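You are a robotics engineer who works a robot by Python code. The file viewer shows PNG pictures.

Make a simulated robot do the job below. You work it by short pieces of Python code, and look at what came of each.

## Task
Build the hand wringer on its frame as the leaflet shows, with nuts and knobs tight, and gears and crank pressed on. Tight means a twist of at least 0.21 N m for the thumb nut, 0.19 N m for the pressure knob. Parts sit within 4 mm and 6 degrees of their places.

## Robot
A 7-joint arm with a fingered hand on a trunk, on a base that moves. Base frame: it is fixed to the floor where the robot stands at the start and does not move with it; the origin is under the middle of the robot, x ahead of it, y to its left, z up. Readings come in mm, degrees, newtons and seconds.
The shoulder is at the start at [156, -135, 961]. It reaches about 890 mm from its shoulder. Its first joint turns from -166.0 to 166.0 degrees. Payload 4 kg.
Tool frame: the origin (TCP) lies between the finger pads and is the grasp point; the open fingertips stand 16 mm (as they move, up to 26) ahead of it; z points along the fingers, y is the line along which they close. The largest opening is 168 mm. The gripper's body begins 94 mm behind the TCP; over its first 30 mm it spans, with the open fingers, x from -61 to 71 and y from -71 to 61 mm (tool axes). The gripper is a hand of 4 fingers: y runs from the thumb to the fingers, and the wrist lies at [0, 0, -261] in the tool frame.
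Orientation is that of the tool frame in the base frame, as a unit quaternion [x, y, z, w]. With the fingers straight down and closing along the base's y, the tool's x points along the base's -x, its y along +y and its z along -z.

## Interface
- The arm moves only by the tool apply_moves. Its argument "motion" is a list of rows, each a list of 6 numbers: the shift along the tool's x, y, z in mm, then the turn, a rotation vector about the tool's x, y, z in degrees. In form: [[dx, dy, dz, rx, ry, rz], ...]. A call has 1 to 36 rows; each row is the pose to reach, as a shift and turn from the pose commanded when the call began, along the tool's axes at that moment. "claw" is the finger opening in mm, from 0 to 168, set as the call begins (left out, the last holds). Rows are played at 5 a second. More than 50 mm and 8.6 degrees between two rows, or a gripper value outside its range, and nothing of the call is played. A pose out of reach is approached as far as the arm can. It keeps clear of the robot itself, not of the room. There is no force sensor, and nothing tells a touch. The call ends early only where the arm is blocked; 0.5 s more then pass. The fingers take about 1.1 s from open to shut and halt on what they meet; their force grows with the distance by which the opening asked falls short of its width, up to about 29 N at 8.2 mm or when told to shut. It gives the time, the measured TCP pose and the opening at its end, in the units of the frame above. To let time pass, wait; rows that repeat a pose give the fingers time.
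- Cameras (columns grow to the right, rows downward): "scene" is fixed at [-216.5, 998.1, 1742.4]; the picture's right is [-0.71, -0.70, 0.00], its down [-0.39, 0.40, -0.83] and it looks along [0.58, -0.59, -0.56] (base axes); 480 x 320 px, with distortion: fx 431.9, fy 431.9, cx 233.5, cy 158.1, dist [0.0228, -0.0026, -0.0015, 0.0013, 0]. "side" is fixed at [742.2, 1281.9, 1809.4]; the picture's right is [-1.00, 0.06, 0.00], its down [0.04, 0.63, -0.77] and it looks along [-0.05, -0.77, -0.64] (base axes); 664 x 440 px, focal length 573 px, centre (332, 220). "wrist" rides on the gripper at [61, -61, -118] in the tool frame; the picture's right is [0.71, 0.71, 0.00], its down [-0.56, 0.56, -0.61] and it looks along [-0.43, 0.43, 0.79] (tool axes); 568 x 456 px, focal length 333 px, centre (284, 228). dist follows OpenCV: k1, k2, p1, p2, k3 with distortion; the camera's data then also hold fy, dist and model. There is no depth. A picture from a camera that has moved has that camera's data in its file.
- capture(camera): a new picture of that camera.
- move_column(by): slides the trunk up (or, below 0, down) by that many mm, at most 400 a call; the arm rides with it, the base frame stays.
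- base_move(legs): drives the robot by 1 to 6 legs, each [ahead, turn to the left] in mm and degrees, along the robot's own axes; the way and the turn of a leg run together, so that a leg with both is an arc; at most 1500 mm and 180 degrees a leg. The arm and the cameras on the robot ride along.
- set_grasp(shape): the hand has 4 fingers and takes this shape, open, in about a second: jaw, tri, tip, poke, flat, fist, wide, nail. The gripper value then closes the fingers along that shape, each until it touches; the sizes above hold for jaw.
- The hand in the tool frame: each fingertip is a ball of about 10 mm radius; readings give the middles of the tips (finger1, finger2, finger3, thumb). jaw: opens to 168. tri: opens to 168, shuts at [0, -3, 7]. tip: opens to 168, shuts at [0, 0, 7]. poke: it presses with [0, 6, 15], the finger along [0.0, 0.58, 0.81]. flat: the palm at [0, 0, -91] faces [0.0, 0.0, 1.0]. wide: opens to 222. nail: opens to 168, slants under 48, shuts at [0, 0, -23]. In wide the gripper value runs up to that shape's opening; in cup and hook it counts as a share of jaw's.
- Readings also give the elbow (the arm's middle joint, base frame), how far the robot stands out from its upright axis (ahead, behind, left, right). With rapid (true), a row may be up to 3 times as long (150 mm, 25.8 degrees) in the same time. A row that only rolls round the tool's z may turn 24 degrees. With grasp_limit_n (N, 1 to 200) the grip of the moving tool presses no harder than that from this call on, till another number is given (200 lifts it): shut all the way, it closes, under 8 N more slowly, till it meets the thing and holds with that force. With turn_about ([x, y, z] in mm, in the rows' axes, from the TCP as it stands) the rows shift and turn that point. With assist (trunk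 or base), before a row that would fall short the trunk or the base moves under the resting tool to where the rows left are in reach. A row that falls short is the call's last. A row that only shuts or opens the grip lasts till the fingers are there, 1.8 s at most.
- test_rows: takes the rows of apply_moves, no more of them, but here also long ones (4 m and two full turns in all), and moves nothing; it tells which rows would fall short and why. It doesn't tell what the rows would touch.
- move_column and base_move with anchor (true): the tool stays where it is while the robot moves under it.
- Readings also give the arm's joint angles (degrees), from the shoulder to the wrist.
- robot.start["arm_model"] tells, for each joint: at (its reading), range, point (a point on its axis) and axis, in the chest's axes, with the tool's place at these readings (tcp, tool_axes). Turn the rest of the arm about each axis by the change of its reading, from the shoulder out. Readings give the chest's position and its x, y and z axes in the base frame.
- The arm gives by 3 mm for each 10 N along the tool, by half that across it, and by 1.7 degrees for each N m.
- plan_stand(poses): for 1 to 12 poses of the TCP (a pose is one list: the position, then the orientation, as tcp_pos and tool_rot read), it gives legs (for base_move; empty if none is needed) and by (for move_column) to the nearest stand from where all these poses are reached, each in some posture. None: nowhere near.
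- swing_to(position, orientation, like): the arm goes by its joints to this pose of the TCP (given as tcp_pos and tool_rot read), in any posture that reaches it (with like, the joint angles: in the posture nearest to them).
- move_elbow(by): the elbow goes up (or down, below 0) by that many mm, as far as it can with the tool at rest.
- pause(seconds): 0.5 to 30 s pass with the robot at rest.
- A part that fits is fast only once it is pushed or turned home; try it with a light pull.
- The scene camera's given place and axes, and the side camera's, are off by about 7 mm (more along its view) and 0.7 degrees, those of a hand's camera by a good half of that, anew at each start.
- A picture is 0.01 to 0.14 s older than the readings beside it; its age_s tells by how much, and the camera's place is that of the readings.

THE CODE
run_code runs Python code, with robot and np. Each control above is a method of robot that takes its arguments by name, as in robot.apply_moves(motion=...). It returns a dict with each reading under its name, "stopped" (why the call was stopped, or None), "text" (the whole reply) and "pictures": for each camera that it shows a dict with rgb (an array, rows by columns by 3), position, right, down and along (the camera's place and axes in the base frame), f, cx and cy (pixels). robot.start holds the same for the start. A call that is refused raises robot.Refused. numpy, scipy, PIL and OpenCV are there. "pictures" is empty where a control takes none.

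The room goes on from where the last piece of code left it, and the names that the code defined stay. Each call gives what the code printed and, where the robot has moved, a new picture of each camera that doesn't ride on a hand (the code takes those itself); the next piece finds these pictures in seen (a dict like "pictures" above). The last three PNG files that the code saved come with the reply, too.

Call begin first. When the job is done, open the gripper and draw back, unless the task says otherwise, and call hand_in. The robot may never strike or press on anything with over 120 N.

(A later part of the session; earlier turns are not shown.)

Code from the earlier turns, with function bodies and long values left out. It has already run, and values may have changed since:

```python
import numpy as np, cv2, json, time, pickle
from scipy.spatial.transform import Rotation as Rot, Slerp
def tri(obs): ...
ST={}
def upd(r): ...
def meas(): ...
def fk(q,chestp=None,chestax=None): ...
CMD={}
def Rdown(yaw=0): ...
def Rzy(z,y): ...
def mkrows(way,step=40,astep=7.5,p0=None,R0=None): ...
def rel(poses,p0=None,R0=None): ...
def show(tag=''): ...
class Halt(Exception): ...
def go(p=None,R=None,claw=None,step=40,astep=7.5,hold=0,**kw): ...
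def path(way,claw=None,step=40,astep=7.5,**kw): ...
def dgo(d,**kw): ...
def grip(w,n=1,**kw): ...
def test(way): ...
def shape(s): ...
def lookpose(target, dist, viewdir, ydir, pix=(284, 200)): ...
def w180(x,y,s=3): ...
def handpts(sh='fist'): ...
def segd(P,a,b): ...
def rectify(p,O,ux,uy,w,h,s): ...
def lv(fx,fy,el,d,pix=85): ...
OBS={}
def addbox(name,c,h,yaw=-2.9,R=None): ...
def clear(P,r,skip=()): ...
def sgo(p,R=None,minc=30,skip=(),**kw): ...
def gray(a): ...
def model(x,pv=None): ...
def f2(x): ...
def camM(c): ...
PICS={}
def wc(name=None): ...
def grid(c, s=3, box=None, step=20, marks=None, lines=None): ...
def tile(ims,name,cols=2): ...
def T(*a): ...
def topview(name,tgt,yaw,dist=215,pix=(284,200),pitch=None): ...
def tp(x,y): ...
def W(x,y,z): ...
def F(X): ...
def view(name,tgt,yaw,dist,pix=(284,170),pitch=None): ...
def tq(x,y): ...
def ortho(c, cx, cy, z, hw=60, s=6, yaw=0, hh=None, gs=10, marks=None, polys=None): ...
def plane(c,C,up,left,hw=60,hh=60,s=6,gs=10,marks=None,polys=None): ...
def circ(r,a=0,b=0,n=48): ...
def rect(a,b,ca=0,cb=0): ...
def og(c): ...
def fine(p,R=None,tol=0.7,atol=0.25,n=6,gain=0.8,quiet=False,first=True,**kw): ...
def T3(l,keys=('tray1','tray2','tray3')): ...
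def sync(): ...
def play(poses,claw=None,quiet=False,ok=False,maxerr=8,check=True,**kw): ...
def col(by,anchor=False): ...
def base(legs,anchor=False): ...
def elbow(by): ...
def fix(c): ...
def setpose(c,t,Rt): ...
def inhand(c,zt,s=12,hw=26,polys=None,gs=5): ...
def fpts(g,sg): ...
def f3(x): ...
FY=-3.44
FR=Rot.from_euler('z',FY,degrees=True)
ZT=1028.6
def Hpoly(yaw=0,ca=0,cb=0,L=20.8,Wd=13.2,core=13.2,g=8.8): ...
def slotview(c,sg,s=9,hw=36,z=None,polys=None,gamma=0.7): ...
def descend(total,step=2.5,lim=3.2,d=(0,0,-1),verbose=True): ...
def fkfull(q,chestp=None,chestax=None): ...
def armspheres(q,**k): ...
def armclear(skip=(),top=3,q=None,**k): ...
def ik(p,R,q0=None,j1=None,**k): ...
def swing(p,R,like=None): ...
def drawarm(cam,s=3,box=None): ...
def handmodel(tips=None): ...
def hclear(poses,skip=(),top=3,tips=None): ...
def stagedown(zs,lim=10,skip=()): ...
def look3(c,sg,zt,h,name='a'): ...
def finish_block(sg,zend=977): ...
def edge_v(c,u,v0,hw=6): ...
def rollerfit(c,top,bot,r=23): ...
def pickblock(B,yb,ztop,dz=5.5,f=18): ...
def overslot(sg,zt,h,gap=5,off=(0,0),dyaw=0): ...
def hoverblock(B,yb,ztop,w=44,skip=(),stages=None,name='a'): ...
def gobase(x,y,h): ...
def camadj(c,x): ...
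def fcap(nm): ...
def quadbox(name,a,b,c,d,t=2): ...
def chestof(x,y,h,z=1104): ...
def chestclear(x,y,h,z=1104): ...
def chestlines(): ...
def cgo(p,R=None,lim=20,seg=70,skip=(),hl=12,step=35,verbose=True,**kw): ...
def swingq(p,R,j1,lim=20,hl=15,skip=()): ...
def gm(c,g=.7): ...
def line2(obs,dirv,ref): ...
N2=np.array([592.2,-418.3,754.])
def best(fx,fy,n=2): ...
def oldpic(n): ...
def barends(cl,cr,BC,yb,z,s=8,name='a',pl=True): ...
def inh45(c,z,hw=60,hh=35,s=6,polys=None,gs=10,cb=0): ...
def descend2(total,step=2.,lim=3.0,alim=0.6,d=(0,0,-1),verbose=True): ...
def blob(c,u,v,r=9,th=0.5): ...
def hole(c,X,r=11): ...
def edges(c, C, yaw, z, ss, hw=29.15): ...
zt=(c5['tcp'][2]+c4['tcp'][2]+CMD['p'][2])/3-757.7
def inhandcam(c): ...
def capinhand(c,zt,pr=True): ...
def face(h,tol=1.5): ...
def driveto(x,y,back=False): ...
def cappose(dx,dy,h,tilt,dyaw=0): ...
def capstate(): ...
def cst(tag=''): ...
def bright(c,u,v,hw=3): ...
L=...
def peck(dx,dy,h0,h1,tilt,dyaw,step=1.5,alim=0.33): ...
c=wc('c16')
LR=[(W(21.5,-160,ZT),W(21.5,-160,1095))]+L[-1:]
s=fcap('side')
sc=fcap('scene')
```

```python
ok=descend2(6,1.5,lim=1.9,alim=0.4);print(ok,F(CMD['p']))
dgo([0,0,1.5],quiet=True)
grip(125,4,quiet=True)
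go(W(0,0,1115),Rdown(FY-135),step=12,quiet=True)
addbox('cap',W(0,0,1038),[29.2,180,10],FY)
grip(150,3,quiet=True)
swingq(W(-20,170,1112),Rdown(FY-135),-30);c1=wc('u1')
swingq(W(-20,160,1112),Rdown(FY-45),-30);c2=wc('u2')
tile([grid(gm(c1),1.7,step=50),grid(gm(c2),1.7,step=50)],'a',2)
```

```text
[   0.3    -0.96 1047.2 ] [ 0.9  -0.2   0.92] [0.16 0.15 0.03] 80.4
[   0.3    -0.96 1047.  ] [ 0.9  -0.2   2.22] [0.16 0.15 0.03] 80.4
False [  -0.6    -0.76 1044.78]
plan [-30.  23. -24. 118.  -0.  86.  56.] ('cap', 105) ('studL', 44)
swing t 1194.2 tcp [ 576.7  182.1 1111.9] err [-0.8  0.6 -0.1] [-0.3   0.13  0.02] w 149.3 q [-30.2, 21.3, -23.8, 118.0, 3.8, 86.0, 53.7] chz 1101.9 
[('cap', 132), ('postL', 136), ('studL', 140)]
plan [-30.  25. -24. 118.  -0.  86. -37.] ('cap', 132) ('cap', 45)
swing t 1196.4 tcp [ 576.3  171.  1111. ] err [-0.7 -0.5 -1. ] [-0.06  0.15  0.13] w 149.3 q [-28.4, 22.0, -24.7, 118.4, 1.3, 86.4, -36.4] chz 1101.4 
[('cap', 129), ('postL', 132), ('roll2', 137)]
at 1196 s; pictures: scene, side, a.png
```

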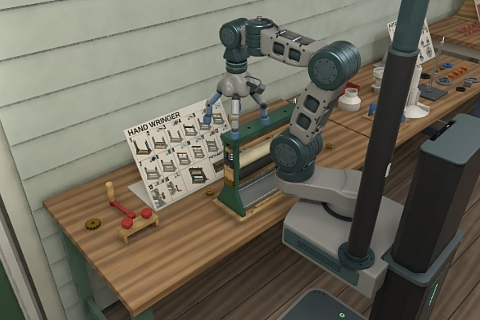

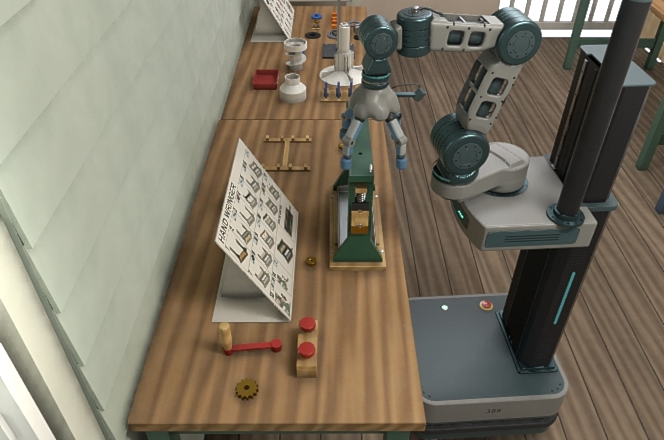

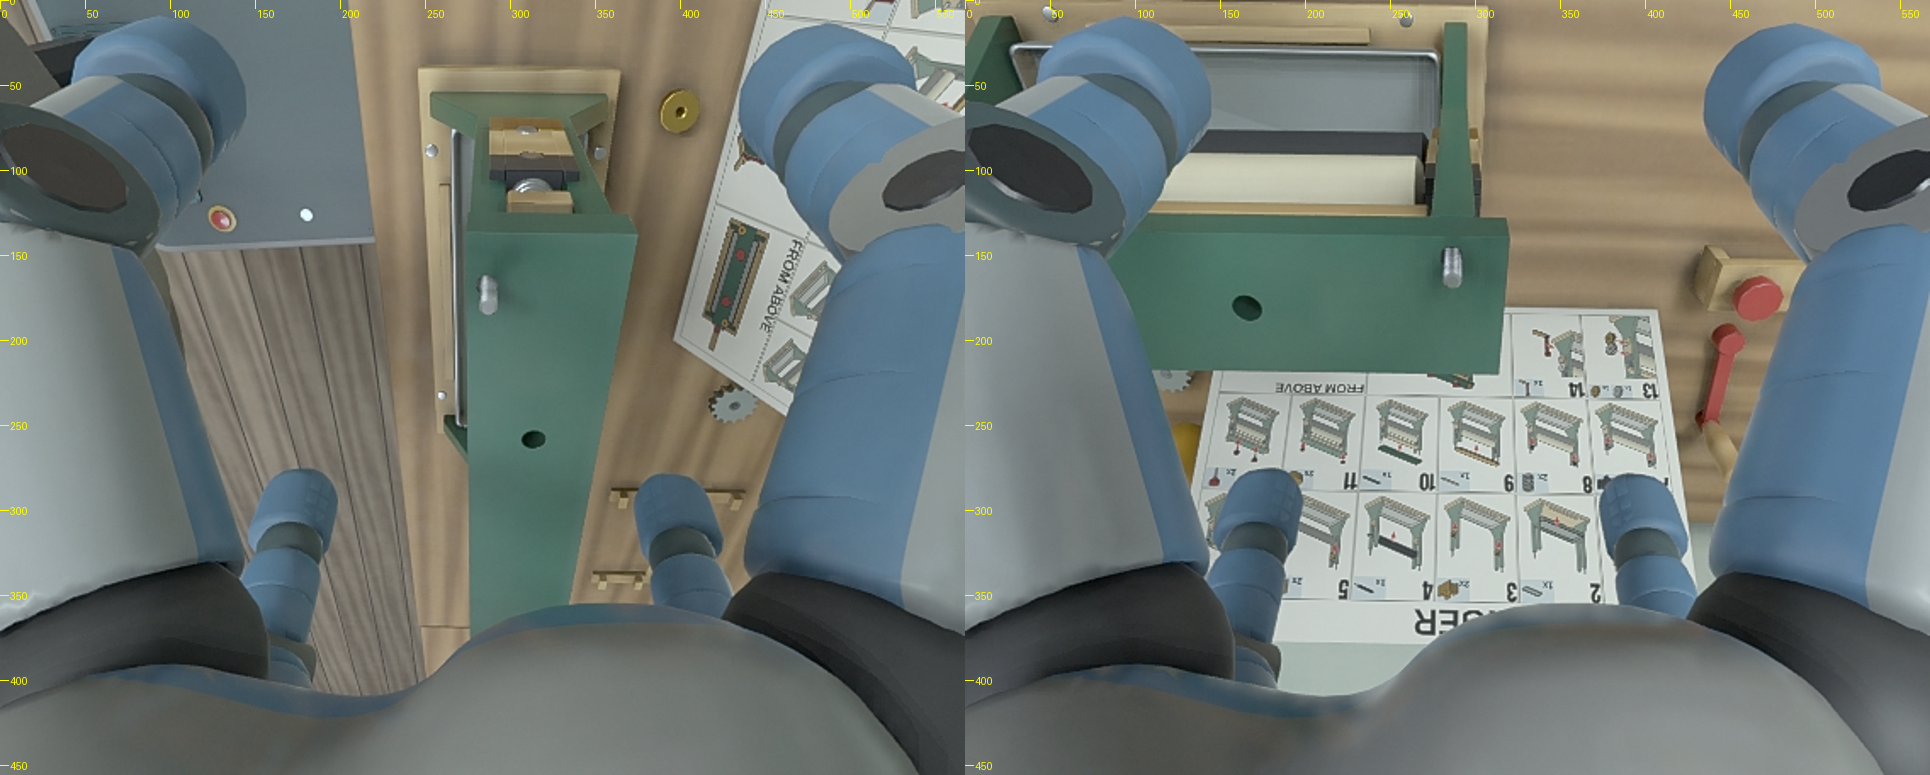

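```python
k=1.7;u1,u2=PICS['u1'],PICS['u2']
for nm,a,b in [('stud top',(488.5,307),(487.5,281)),('knob',(533.5,439),(282,308)),('corner FL',(468,233),(544,236)),('corner RL',(637,235),(534,373))]:
    X,e=tri([(u1,a[0]/k,a[1]/k),(u2,b[0]/k,b[1]/k)]);print(nm,F(X),e)
swingq(W(20,-140,1112),Rdown(FY-45),15);u3=wc('u3')
swingq(W(20,-150,1112),Rdown(FY+45),15);u4=wc('u4')
def cv(c,x,y,z,hw=20,s=12,polys=None): 
    X=W(x,y,0);return ortho(gm(c),X[0],X[1],z,hw,s,FY,hw,gs=5,polys=polys)
tile([cv(u1,-21.5,160,1064,polys=[circ(3)]),cv(u2,-21.5,160,1064,polys=[circ(3)]),cv(u1,0,85,1047,polys=[circ(5.3)]),cv(u2,0,85,1047,polys=[circ(5.3)]),
      cv(u3,21.5,-160,1064,polys=[circ(3)]),cv(u4,21.5,-160,1064,polys=[circ(3)]),cv(u3,0,-85,1047,polys=[circ(5.3)]),cv(u4,0,-85,1047,polys=[circ(5.3)])],'a',4)
```

```text
stud top [ -21.42  159.7  1065.47] [0.29, 0.29]
knob [  -1.01   85.01 1049.09] [0.14, 0.14]
corner FL [ -28.93  178.13 1047.87] [0.15, 0.15]
corner RL [  27.5   178.36 1048.38] [0.14, 0.14]
plan [ 15.  21. -12. 108.  -0.  84. -78.] ('cap', 97) ('studL', 38)
swing t 1198.3 tcp [ 598.7 -130.7 1112.9] err [-0.3  -0.45  0.9 ] [ 0.05  0.1  -0.08] w 149.3 q [14.5, 21.6, -11.9, 107.8, 1.1, 84.1, -78.5] chz 1102.3 
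[('cap', 98), ('roll2', 116), ('roll1', 118)]
plan [  15.   23.  -11.  107.   -0.   84. -169.] ('cap', 98) ('cap', 46)
swing t 1200.3 tcp [ 597.3 -140.  1112.7] err [-0.95  0.25  0.7 ] [0.07 0.15 0.02] w 149.3 q [17.0, 19.7, -11.2, 107.1, 0.1, 84.3, -168.2] chz 1101.9 
[('cap', 100), ('roll2', 118), ('roll1', 120)]
at 1200 s; pictures: scene, side, a.png
```

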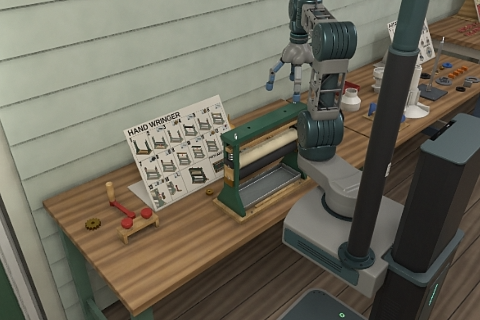

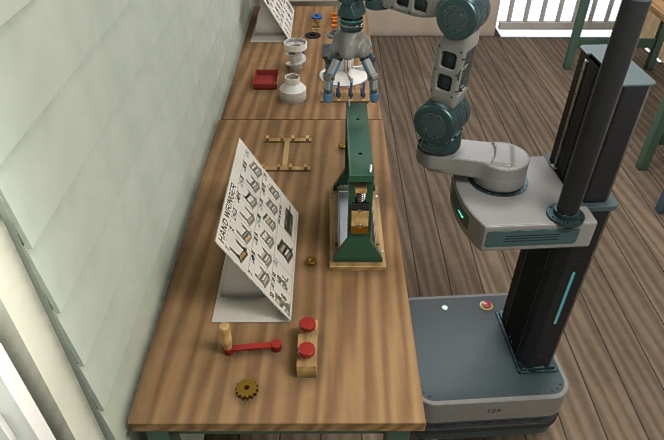

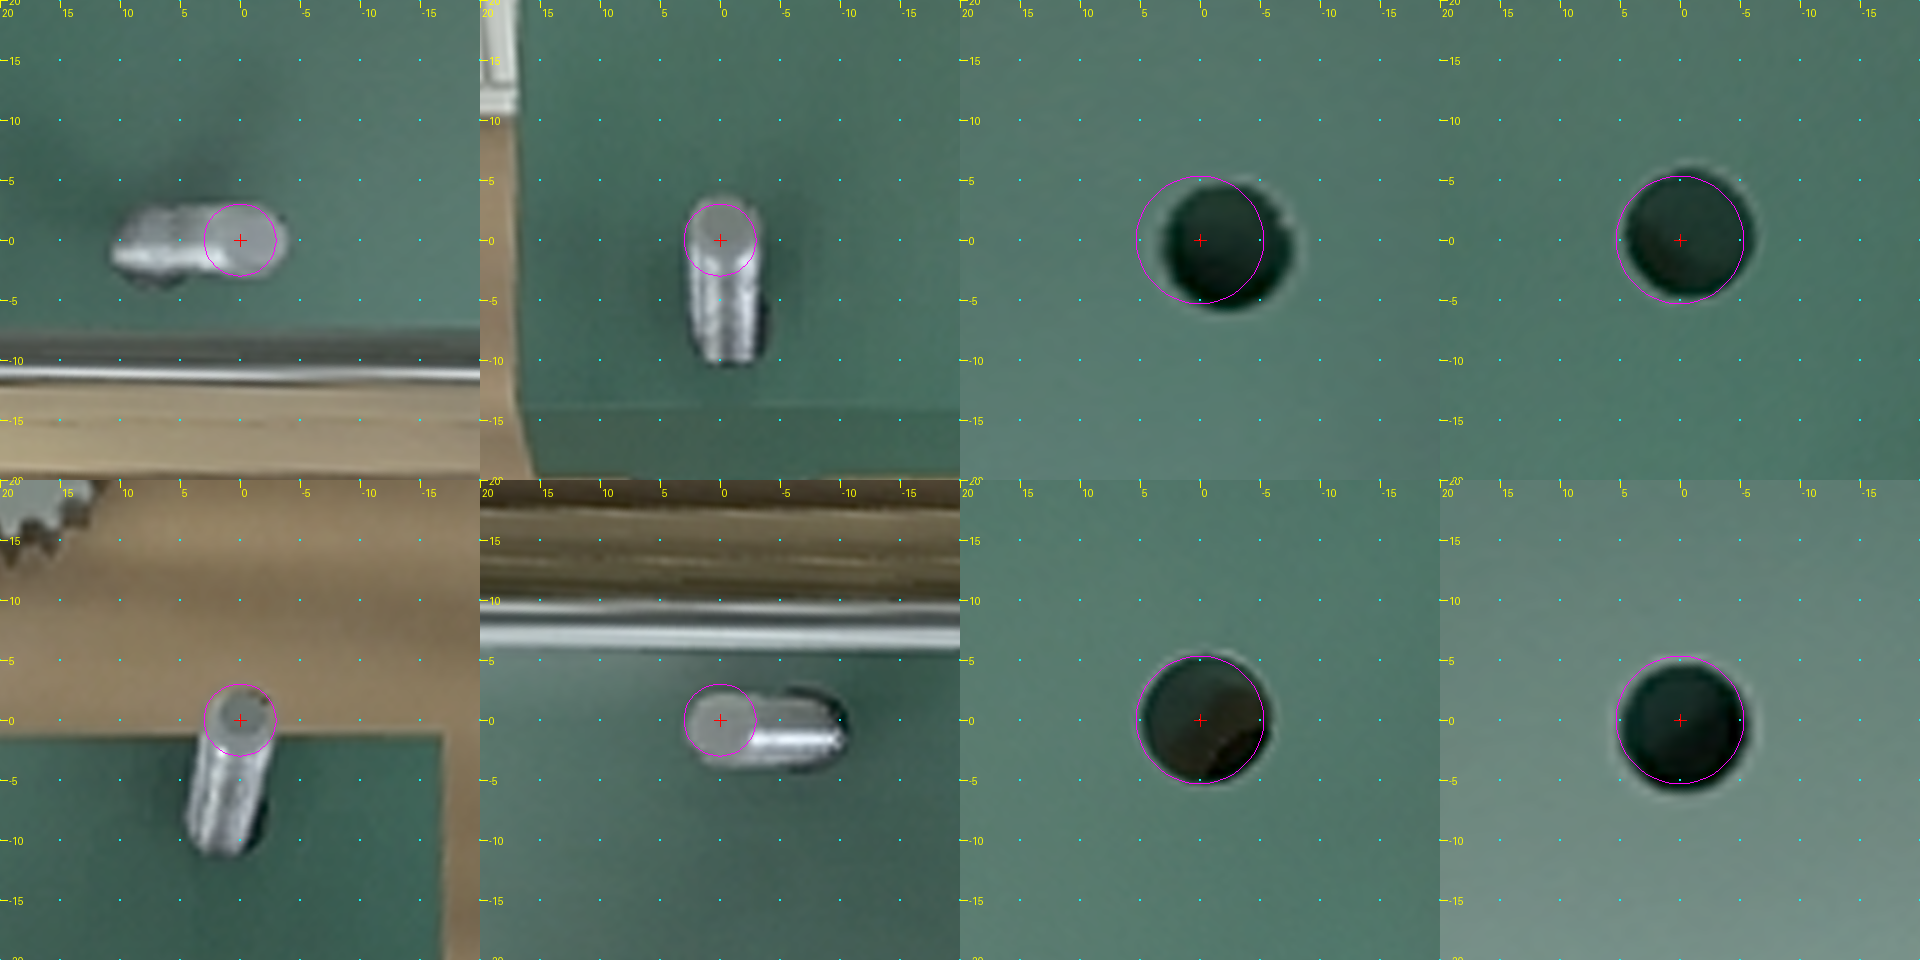

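```python
OBS['cap']=(W(0,0,1038.3),np.array([29.2,180,9.8]),FR)
SL=W(-21.4,159.7,1065.2);SR=W(20.9,-160.2,1065.2);KL=W(-0.7,84.6,1048);KR=W(-0.3,-85.4,1048)
grip(44,3,quiet=True,grasp_limit_n=12)
R_=Rdown(-48.6)
swingq([590,-380,1110],R_,45)
swingq([*N2[:2],850],R_,55)
go([*N2[:2],782],R_,step=14,hold=1)
c=wc('n8');print(armclear())
tile([grid(gm(c),1.7,step=50,marks=[N2]),ortho(gm(c),*N2,25,14,-3.6,25,gs=5,polys=[circ(14.5)])],'a',2)
```

```text
plan [ 45.   8.  22.  67.   0.  91. -94.] ('cap', 100) ('studR', 33)
swing t 1204.7 tcp [ 590.4 -379.7 1110.7] err [0.27 0.43 0.7 ] [-0.08 -0.01  0.07] w 43.8 q [46.9, 3.9, 22.0, 67.3, 9.4, 90.7, -101.5] chz 1102.3 
[('cap', 133), ('bar', 157), ('roll2', 158)]
plan [ 55.  -3.  43.  87.  -0.  50. -93.] ('cap', 133) ('nut2', 76)
swing t 1206.3 tcp [ 592.4 -418.4  849.1] err [ 0.15 -0.02 -0.9 ] [-0.26 -0.01  0.03] w 43.2 q [52.1, 1.3, 43.0, 87.6, 0.0, 49.3, -94.7] chz 1102.5 
[('cap', 143), ('postR', 163), ('bar', 166)]
 t 1207.6 tcp [ 592.7 -416.6  781.1] err [ 0.5  1.7 -0.9] [-0.09 -0.21  0.19] w 43.2 q [51.8, 1.3, 52.4, 86.3, 0.0, 41.1, -94.5] chz 1102.6 
[('cap', 140), ('postR', 154), ('studR', 155)]
at 1208 s; pictures: scene, side, a.png
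```

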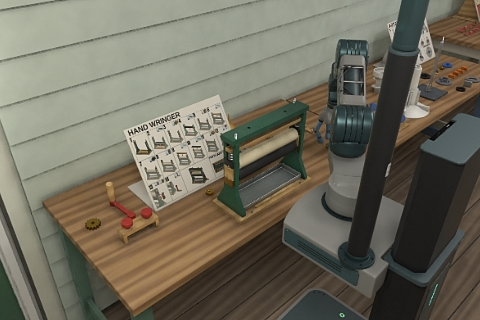

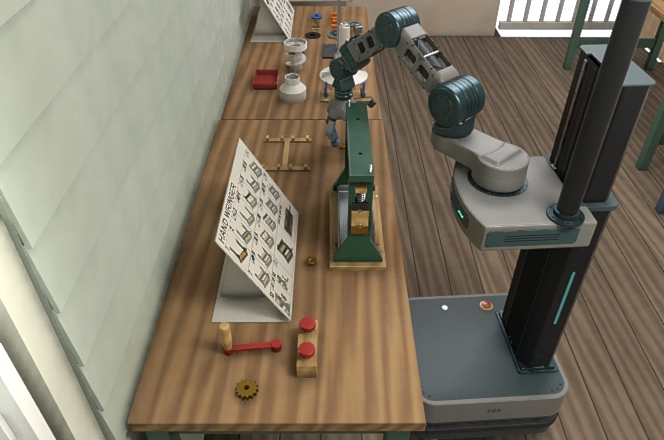

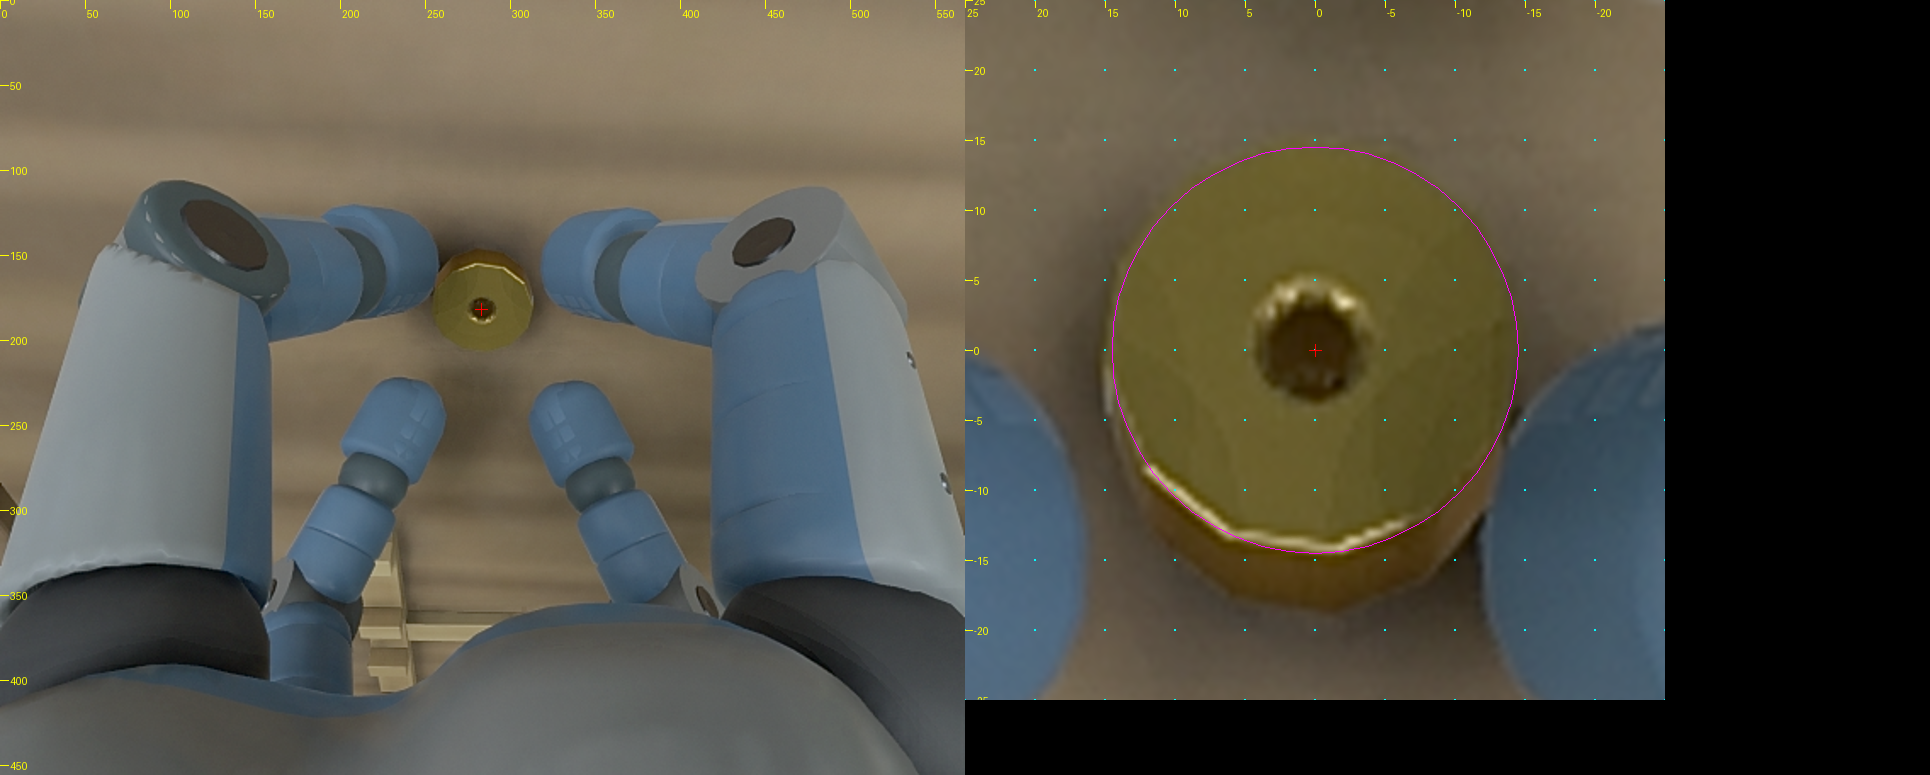

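```python
N2=np.array([592.6,-418.3,754.]);R_=Rdown(-42.6)
go([N2[0],N2[1]-0.7,763],R_,step=6,quiet=True);go([N2[0],N2[1]-0.5,756.8],R_,step=3,hold=1)
c0=wc('n9')
grip(0,3,grasp_limit_n=12,quiet=True);print(ST['grip_width'],ST['fingertips'])
c1=wc('n10');zt=(c0['tcp'][2]+c1['tcp'][2]+CMD['p'][2])/3-754;print(zt)
dgo([0,0,30],step=6,hold=1)
c2=wc('n11');print(ST['fingertips'])
tile([inhand(gm(c),zt,14,22,[circ(14.5),circ(4)]) for c in (c0,c1,c2)],'a',3)
```

```text
t 1209.8 tcp [ 590.7 -419.7  758.2] err [-1.9 -0.9  1.4] [0.   0.   0.04] w 43.6 q [52.7, 0.4, 56.4, 84.3, 0.0, 39.2, -100.4] chz 1102.6 
23.0 [[22.1, -0.2, 6.8], [0.5, 21.3, 6.4], [-22.2, -0.2, 7.2], [0.1, -21.7, 7.5]]
3.692474679969564
 t 1212.4 tcp [ 591.9 -419.7  785.8] err [-0.7 -0.9 -1. ] [ 0.    0.   -0.07] w 24.8 q [52.7, 0.5, 52.0, 85.9, 0.0, 42.1, -100.4] chz 1102.5 
[[21.5, -0.5, 6.1], [0.4, 20.8, 6.5], [-19.9, 0.4, 5.6], [0.2, -20.6, 6.2]]
at 1212 s; pictures: scene, side, a.png
```

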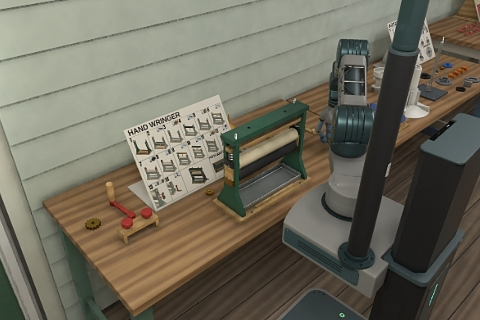

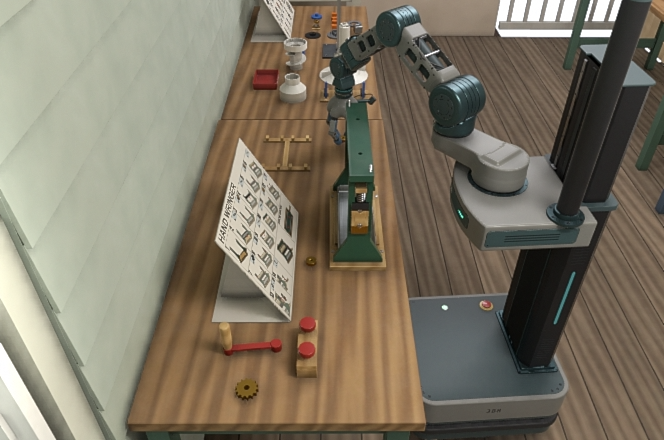

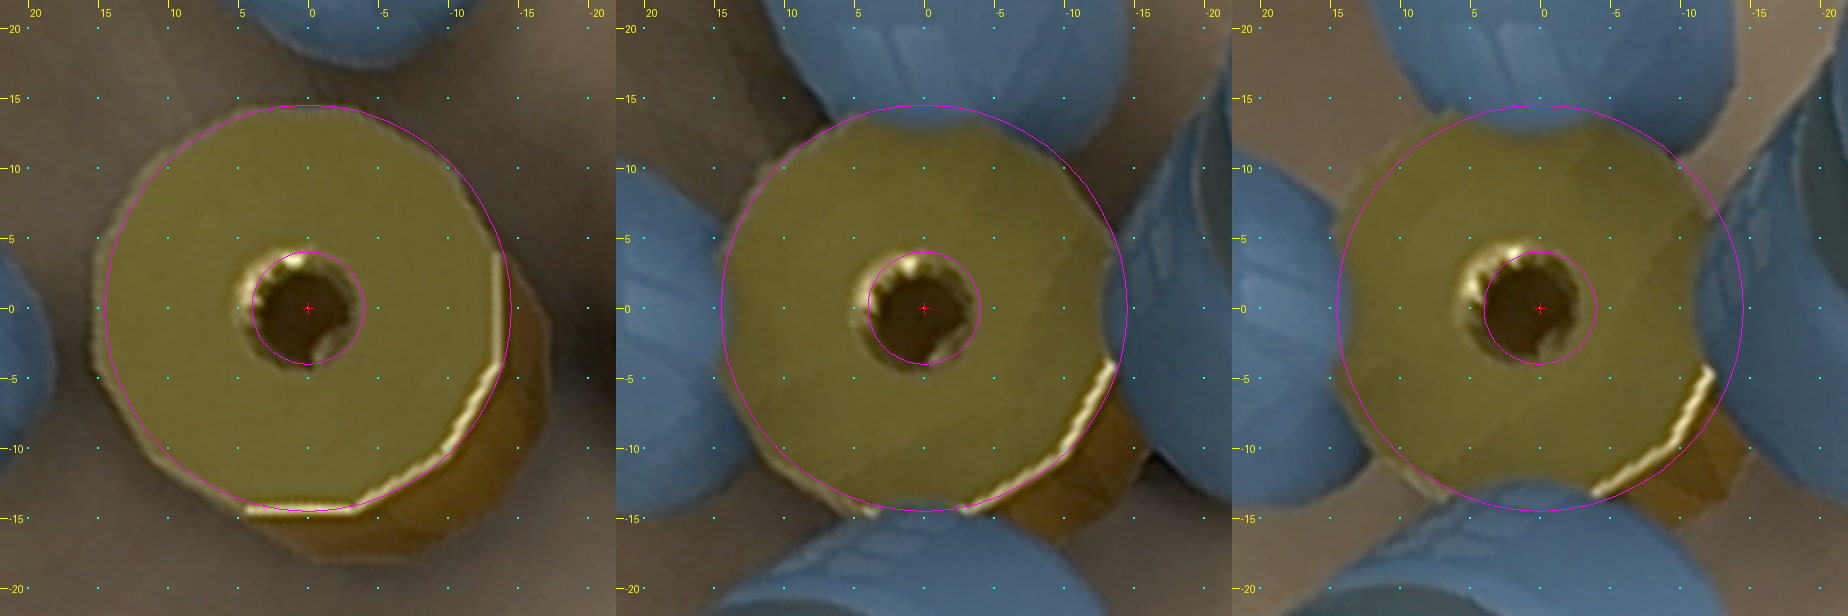

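```python
del OBS['nut2']
noff=np.array([-0.1,1.2,0]);NB=20.0
go([590,-415,880],R_,step=20,quiet=True)
swingq([590,-380,1105],Rdown(-20),45)
Rn=Rdown(FY+35)
def over(S,h,R): return S+[0,0,h+NB]-R.apply(noff)
swingq(over(SR,25,Rn),Rn,15)
go(over(SR,12,Rn),Rn,step=5,hold=1)
c=wc('v1');print(F(c['tcp']))
def studview(c,S,s=14,hw=22):
    R=c['Rt'];z=(R.inv().apply(S-c['tcp']))
    return inhand(gm(c),z[2],s,hw,[circ(3,-z[0],z[1])])
tile([inhand(gm(c),zt,14,22,[circ(14.5),circ(4)]),studview(c,SR),grid(gm(c),1.1,step=50)],'a',3)
```

```text
plan [  45.    8.   22.   69.    0.   89. -123.] ('cap', 128) ('table', 124)
swing t 1215.2 tcp [ 591.1 -381.2 1103.2] err [ 1.1 -1.2 -1.8] [ 0.    0.   -0.28] w 25.5 q [45.6, 7.7, 21.5, 69.2, -2.4, 89.1, -120.6] chz 1102.8 
[('cap', 128), ('bar', 152), ('roll2', 154)]
plan [  15.   25.   -9.  106.    0.   84. -161.] ('cap', 96) ('studR', 31)
swing t 1217.0 tcp [ 599.3 -151.2 1110.4] err [0.17 0.55 0.4 ] [0.11 0.03 0.13] w 25.6 q [16.3, 22.9, -9.6, 105.8, -0.7, 83.9, -160.0] chz 1101.1 
[('cap', 98), ('roll2', 117), ('roll1', 119)]
 t 1218.2 tcp [ 598.9 -151.4 1096.5] err [-0.25  0.16 -0.7 ] [0.22 0.06 0.13] w 25.5 q [16.3, 22.9, -9.7, 108.6, -0.6, 81.2, -160.1] chz 1101.1 
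[  21.27 -161.1  1096.77]
at 1218 s; pictures: scene, side, a.png
```

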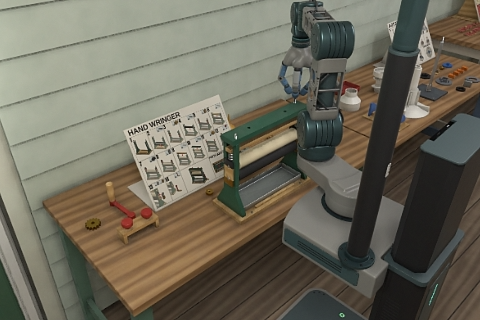

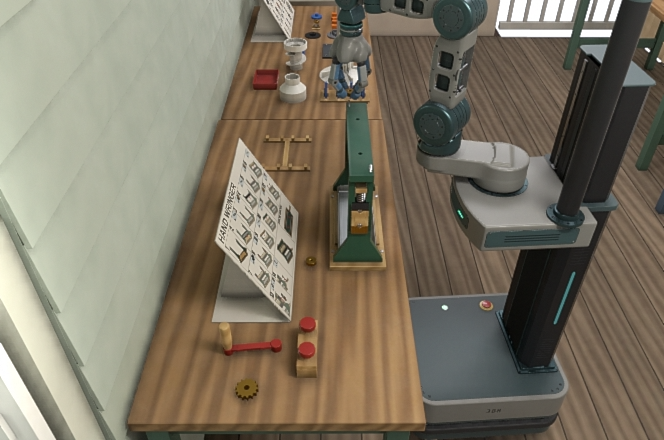

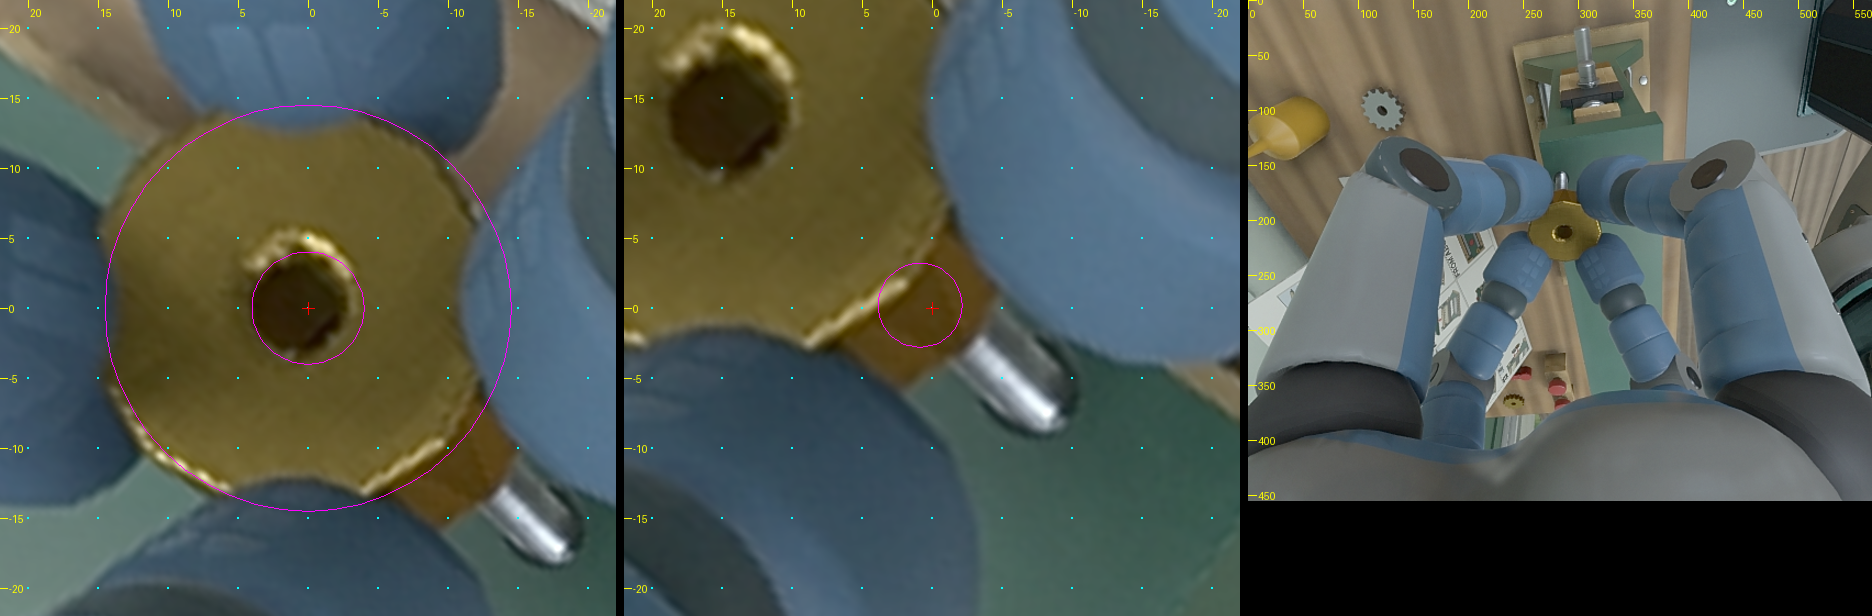

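```python
dgo(Rn.apply([-0.3,-0.3,0]),quiet=True)
dgo([0,0,-8],step=4,quiet=True)
ok=descend2(15,1.5,lim=2.4);print(ok,F(CMD['p']),ST['fingertips'])
c=wc('v2')
tile([inhand(gm(c),zt,14,22,[circ(14.5),circ(4)]),studview(c,SR),grid(gm(c),1.1,step=50)],'a',3)
```

```text
[  20.26 -161.45 1087.9 ] [-1.66 -0.14  0.2 ] [0.22 0.08 0.13] 25.5
[  21.09 -161.81 1085.2 ] [-0.84 -0.49 -1.  ] [0.22 0.08 0.13] 25.5
[  21.78 -159.96 1084.2 ] [-0.15  1.35 -0.5 ] [0.22 0.08 0.13] 25.5
[  21.78 -160.06 1084.1 ] [-0.14  1.25  0.9 ] [0.22 0.08 0.13] 25.5
[  22.09 -160.24 1081.8 ] [0.17 1.07 0.1 ] [0.22 0.08 0.13] 25.5
[  21.94 -160.95 1079.9 ] [ 0.01  0.36 -0.3 ] [0.22 0.08 0.13] 25.5
[  21.6  -161.98 1078.7 ] [-0.33 -0.66  0.  ] [0.22 0.08 0.13] 25.5
[  21.08 -161.71 1078.4 ] [-0.84 -0.39  1.2 ] [0.22 0.08 0.13] 25.5
[  21.12 -160.7  1076.1 ] [-0.8   0.61  0.4 ] [0.22 0.08 0.13] 25.5
[  21.56 -161.28 1073.7 ] [-0.37  0.04 -0.5 ] [0.22 0.08 0.13] 25.5
True [  21.92 -161.31 1074.2 ] [[21.5, -0.5, 6.1], [0.4, 20.8, 6.5], [-19.9, 0.4, 5.6], [0.2, -20.6, 6.2]]
at 1224 s; pictures: scene, side, a.png
```

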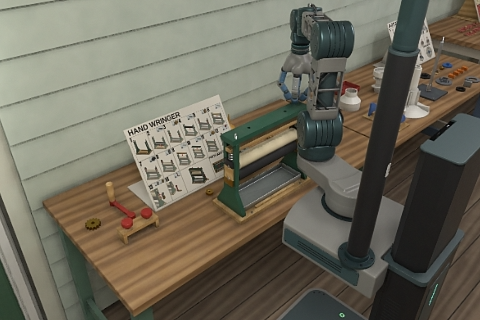

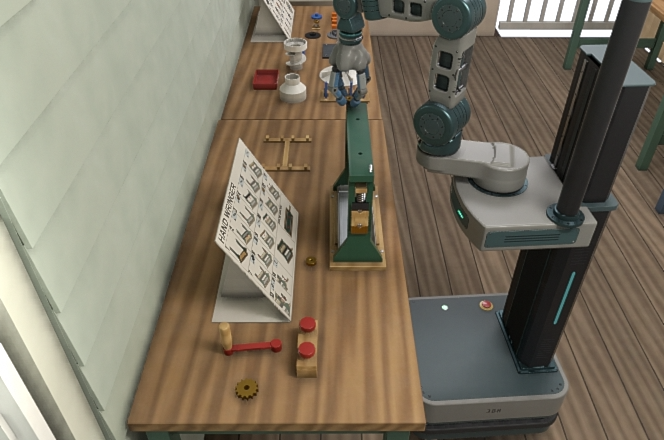

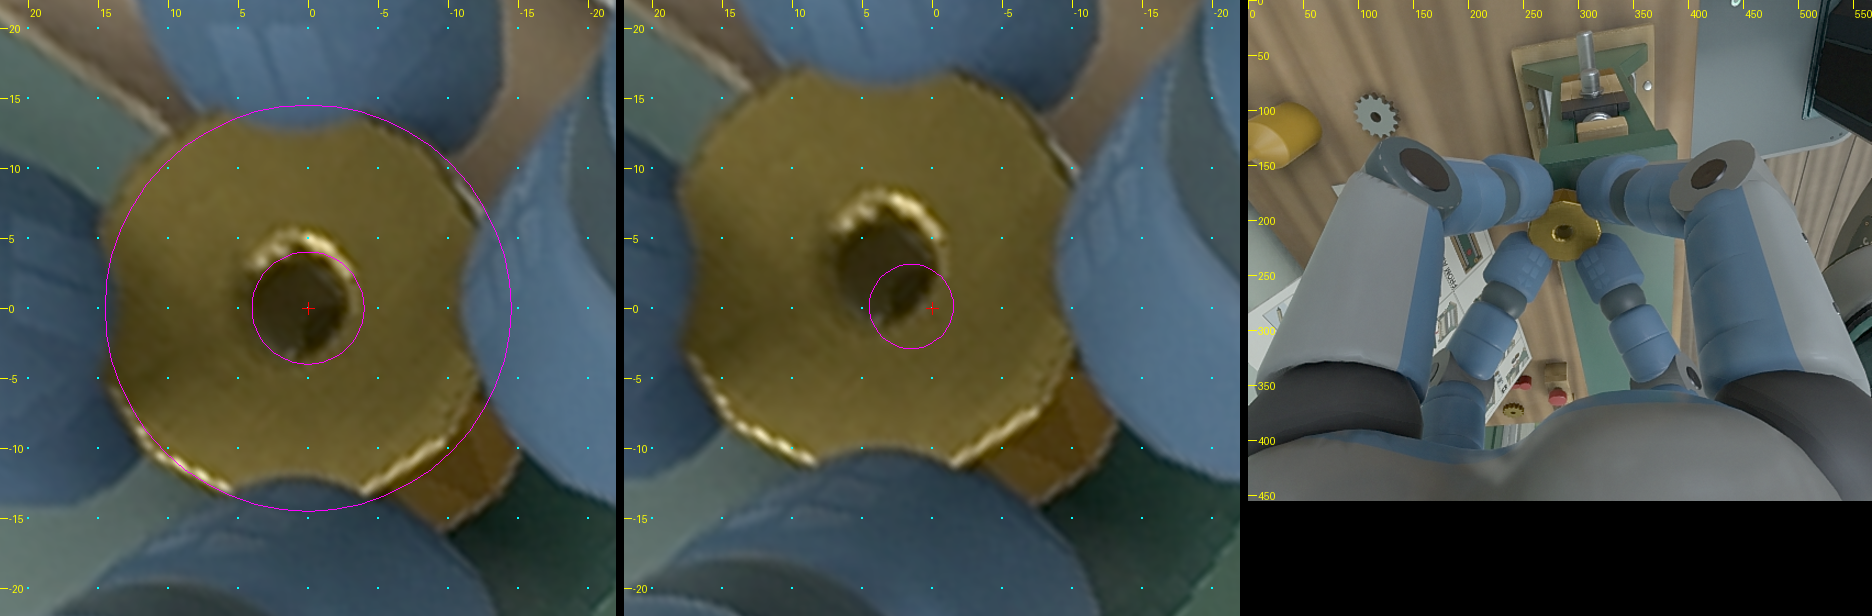

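```python
ok=descend2(8,1,lim=2.2);print(ok,F(CMD['p']),ST['fingertips'])
c=wc('v3')
tile([inhand(gm(c),zt,14,22,[circ(14.5),circ(4)]),grid(gm(c),1.4,step=50)],'a',2)
```

```text
[  23.06 -161.29 1071.9 ] [ 1.14  0.03 -1.3 ] [0.22 0.08 0.13] 25.2
[  23.05 -161.19 1071.9 ] [ 1.13  0.13 -0.3 ] [0.22 0.08 0.13] 24.5
[  21.7  -161.97 1071.8 ] [-0.23 -0.66  0.6 ] [0.22 0.08 0.13] 24.5
[  22.16 -161.34 1071.1 ] [ 0.24 -0.03  0.9 ] [0.22 0.08 0.13] 24.4
[  22.16 -161.34 1071.  ] [ 0.24 -0.03  1.8 ] [0.22 0.08 0.13] 24.4
[  22.36 -159.63 1069.8 ] [0.43 1.69 1.6 ] [0.22 0.08 0.13] 24.4
[  22.46 -159.72 1069.5 ] [0.54 1.59 2.3 ] [0.11 0.04 0.13] 24.4
False [  21.92 -161.31 1067.2 ] [[21.5, -0.5, 6.1], [0.4, 20.8, 6.5], [-19.9, 0.4, 5.6], [-0.3, -20.6, 5.8]]
at 1227 s; pictures: scene, side, a.png
```

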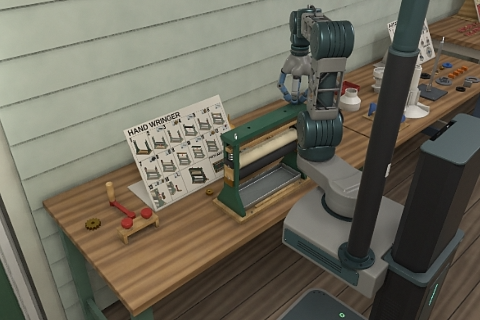

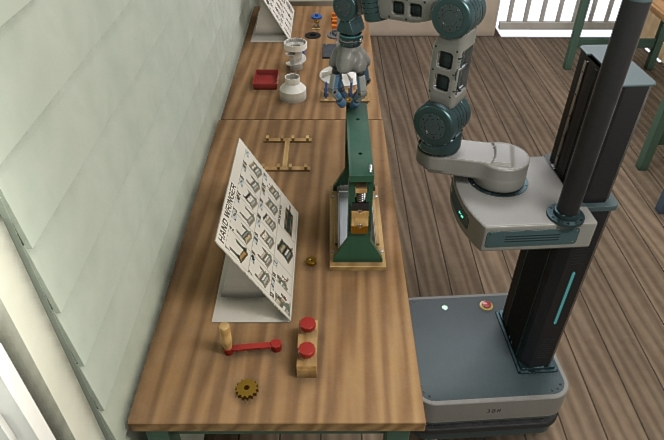

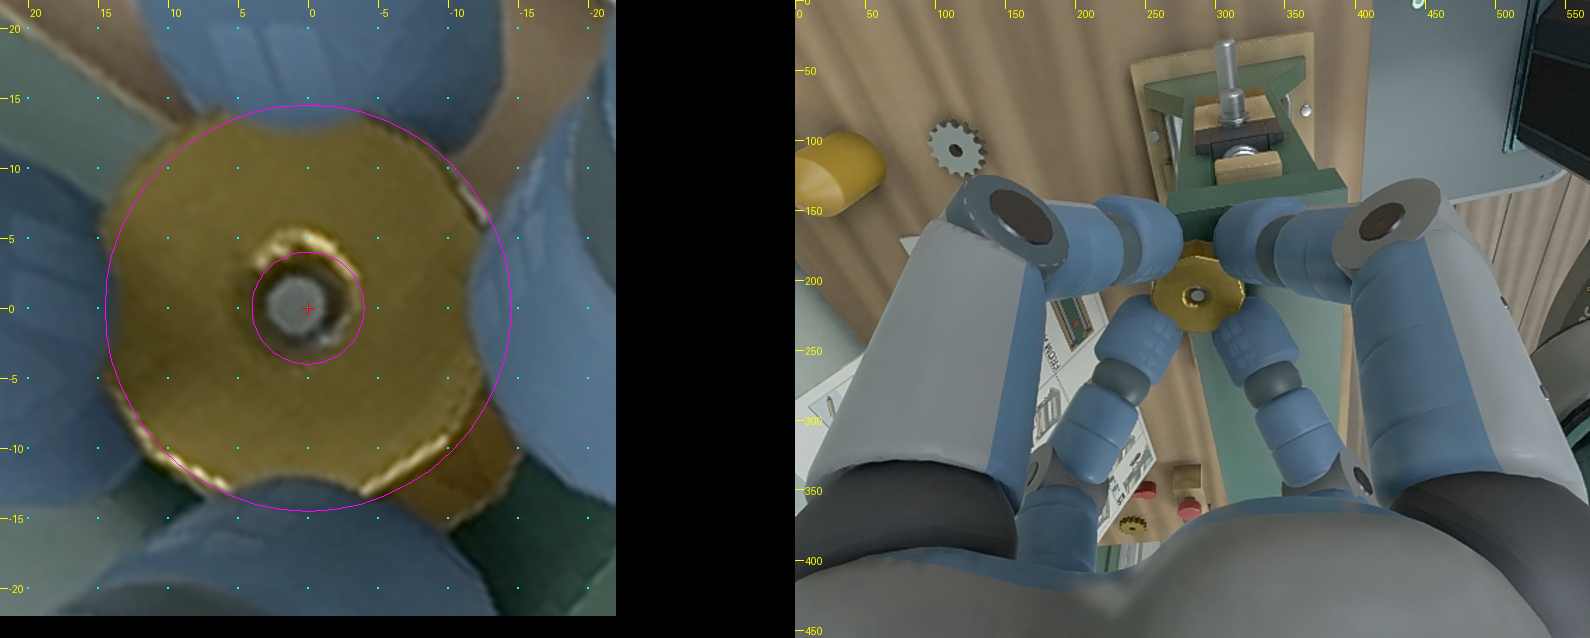

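```python
def lag():
    p,R=meas();return (R*CMD['R'].inv()).as_rotvec(degrees=True)[2],(p-CMD['p'])
def fkdefl():
    J,A,t,TR=fkfull(ST['joint angles']);return (meas()[1]*Rot.from_matrix(TR).inv()).as_rotvec(degrees=True)[2]
def turn(C,off,ang,dz=0,astep=7.5,hold=0):
    # turn the tool by ang (deg, + = clockwise from above) about the vertical through C, the point off in tool axes staying on it
    n=max(1,int(np.ceil(abs(ang)/astep)));R0=CMD['R'];z0=CMD['p'][2];ps=[]
    for i in range(1,n+1):
        R=Rot.from_euler('z',-ang*i/n,degrees=True)*R0;ps.append((np.r_[C[:2],z0+dz*i/n]-R.apply(off)*[1,1,0],R))
    play(ps+ps[-1:]*hold,quiet=True)
noff=np.array([-0.3,1.0,0]);Cn=CMD['p']+Rn.apply(noff)+FR.apply([0,0.4,0])
dgo([0,0,0.8],quiet=True);print(lag(),fkdefl())
ims=[]
for i in range(11):
    turn(Cn,noff,30,dz=-0.05);l,e=lag();print(i,round(l,2),round(fkdefl(),2),e,round(meas()[0][2],1),ST['joint angles'][6],ST['grip_width'],ST['fingertips'])
    if i%2==0 or l>0.7: ims.append(inhand(gm(wc('w%d'%i)),zt,12,20))
    if l>0.7 or ST['joint angles'][6]>140: break
tile(ims,'a',4)
```

```text
(np.float64(0.1261641933181622), array([0.53, 1.56, 1.7 ])) 0.009980943336733796
0 0.27 0.07 [0.65 1.36 1.65] 1069.6 -132.3 24.8 [[20.0, 0.4, 5.7], [0.4, 20.8, 6.5], [-21.1, -0.2, 4.9], [-0.3, -20.6, 5.8]]
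1 -0.05 0.03 [0.42 0.19 1.3 ] 1069.2 -103.8 24.6 [[20.0, 0.4, 5.7], [0.4, 20.8, 6.5], [-21.1, -0.2, 4.9], [-0.3, -20.6, 5.8]]
2 -0.23 0.04 [ 0.69 -0.08  1.35] 1069.2 -75.4 23.9 [[20.0, 0.4, 5.7], [0.4, 20.8, 6.5], [-21.1, -0.2, 4.9], [-0.3, -20.6, 5.8]]
3 -0.26 0.09 [ 0.49 -0.52  1.5 ] 1069.3 -47.0 24.1 [[20.0, 0.4, 5.7], [0.4, 20.8, 6.5], [-21.1, -0.2, 4.9], [-0.3, -20.6, 5.8]]
4 -0.22 0.13 [ 0.91 -1.49  1.55] 1069.3 -18.3 24.6 [[20.0, 0.4, 5.7], [0.4, 20.8, 6.5], [-21.1, -0.2, 4.9], [-0.3, -20.6, 5.8]]
5 -0.13 -0.12 [ 0.55 -1.56  1.3 ] 1069.0 11.5 24.7 [[20.0, 0.4, 5.7], [0.4, 20.8, 6.5], [-21.1, -0.2, 4.9], [-0.3, -20.6, 5.8]]
6 -0.07 0.2 [ 0.21 -0.76  1.55] 1069.2 40.6 24.6 [[20.0, 0.4, 5.7], [0.4, 20.8, 6.5], [-20.4, -0.2, 6.0], [-0.3, -20.6, 5.8]]
7 -0.16 -0.09 [ 0.14 -0.69  1.9 ] 1069.5 69.6 24.4 [[21.7, 0.3, 6.3], [0.4, 20.8, 6.5], [-20.4, -0.2, 6.0], [-0.3, -20.6, 5.8]]
8 -0.13 0.03 [-0.03 -0.42  1.65] 1069.2 98.9 24.4 [[21.7, 0.3, 6.3], [0.4, 20.8, 6.5], [-20.4, -0.2, 6.0], [-0.3, -20.6, 5.8]]
9 -0.1 -0.05 [-0.13 -0.58  0.3 ] 1067.8 128.3 24.4 [[21.7, 0.3, 6.3], [0.4, 20.8, 6.5], [-20.4, -0.2, 6.0], [-0.3, -20.6, 5.8]]
10 0.03 -0.11 [ 0.04 -0.31  0.35] 1067.8 157.8 24.4 [[21.7, 0.3, 6.3], [0.4, 20.8, 6.5], [-20.4, -0.2, 6.0], [-0.3, -20.6, 5.8]]
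at 1243 s; pictures: scene, side, a.png
```

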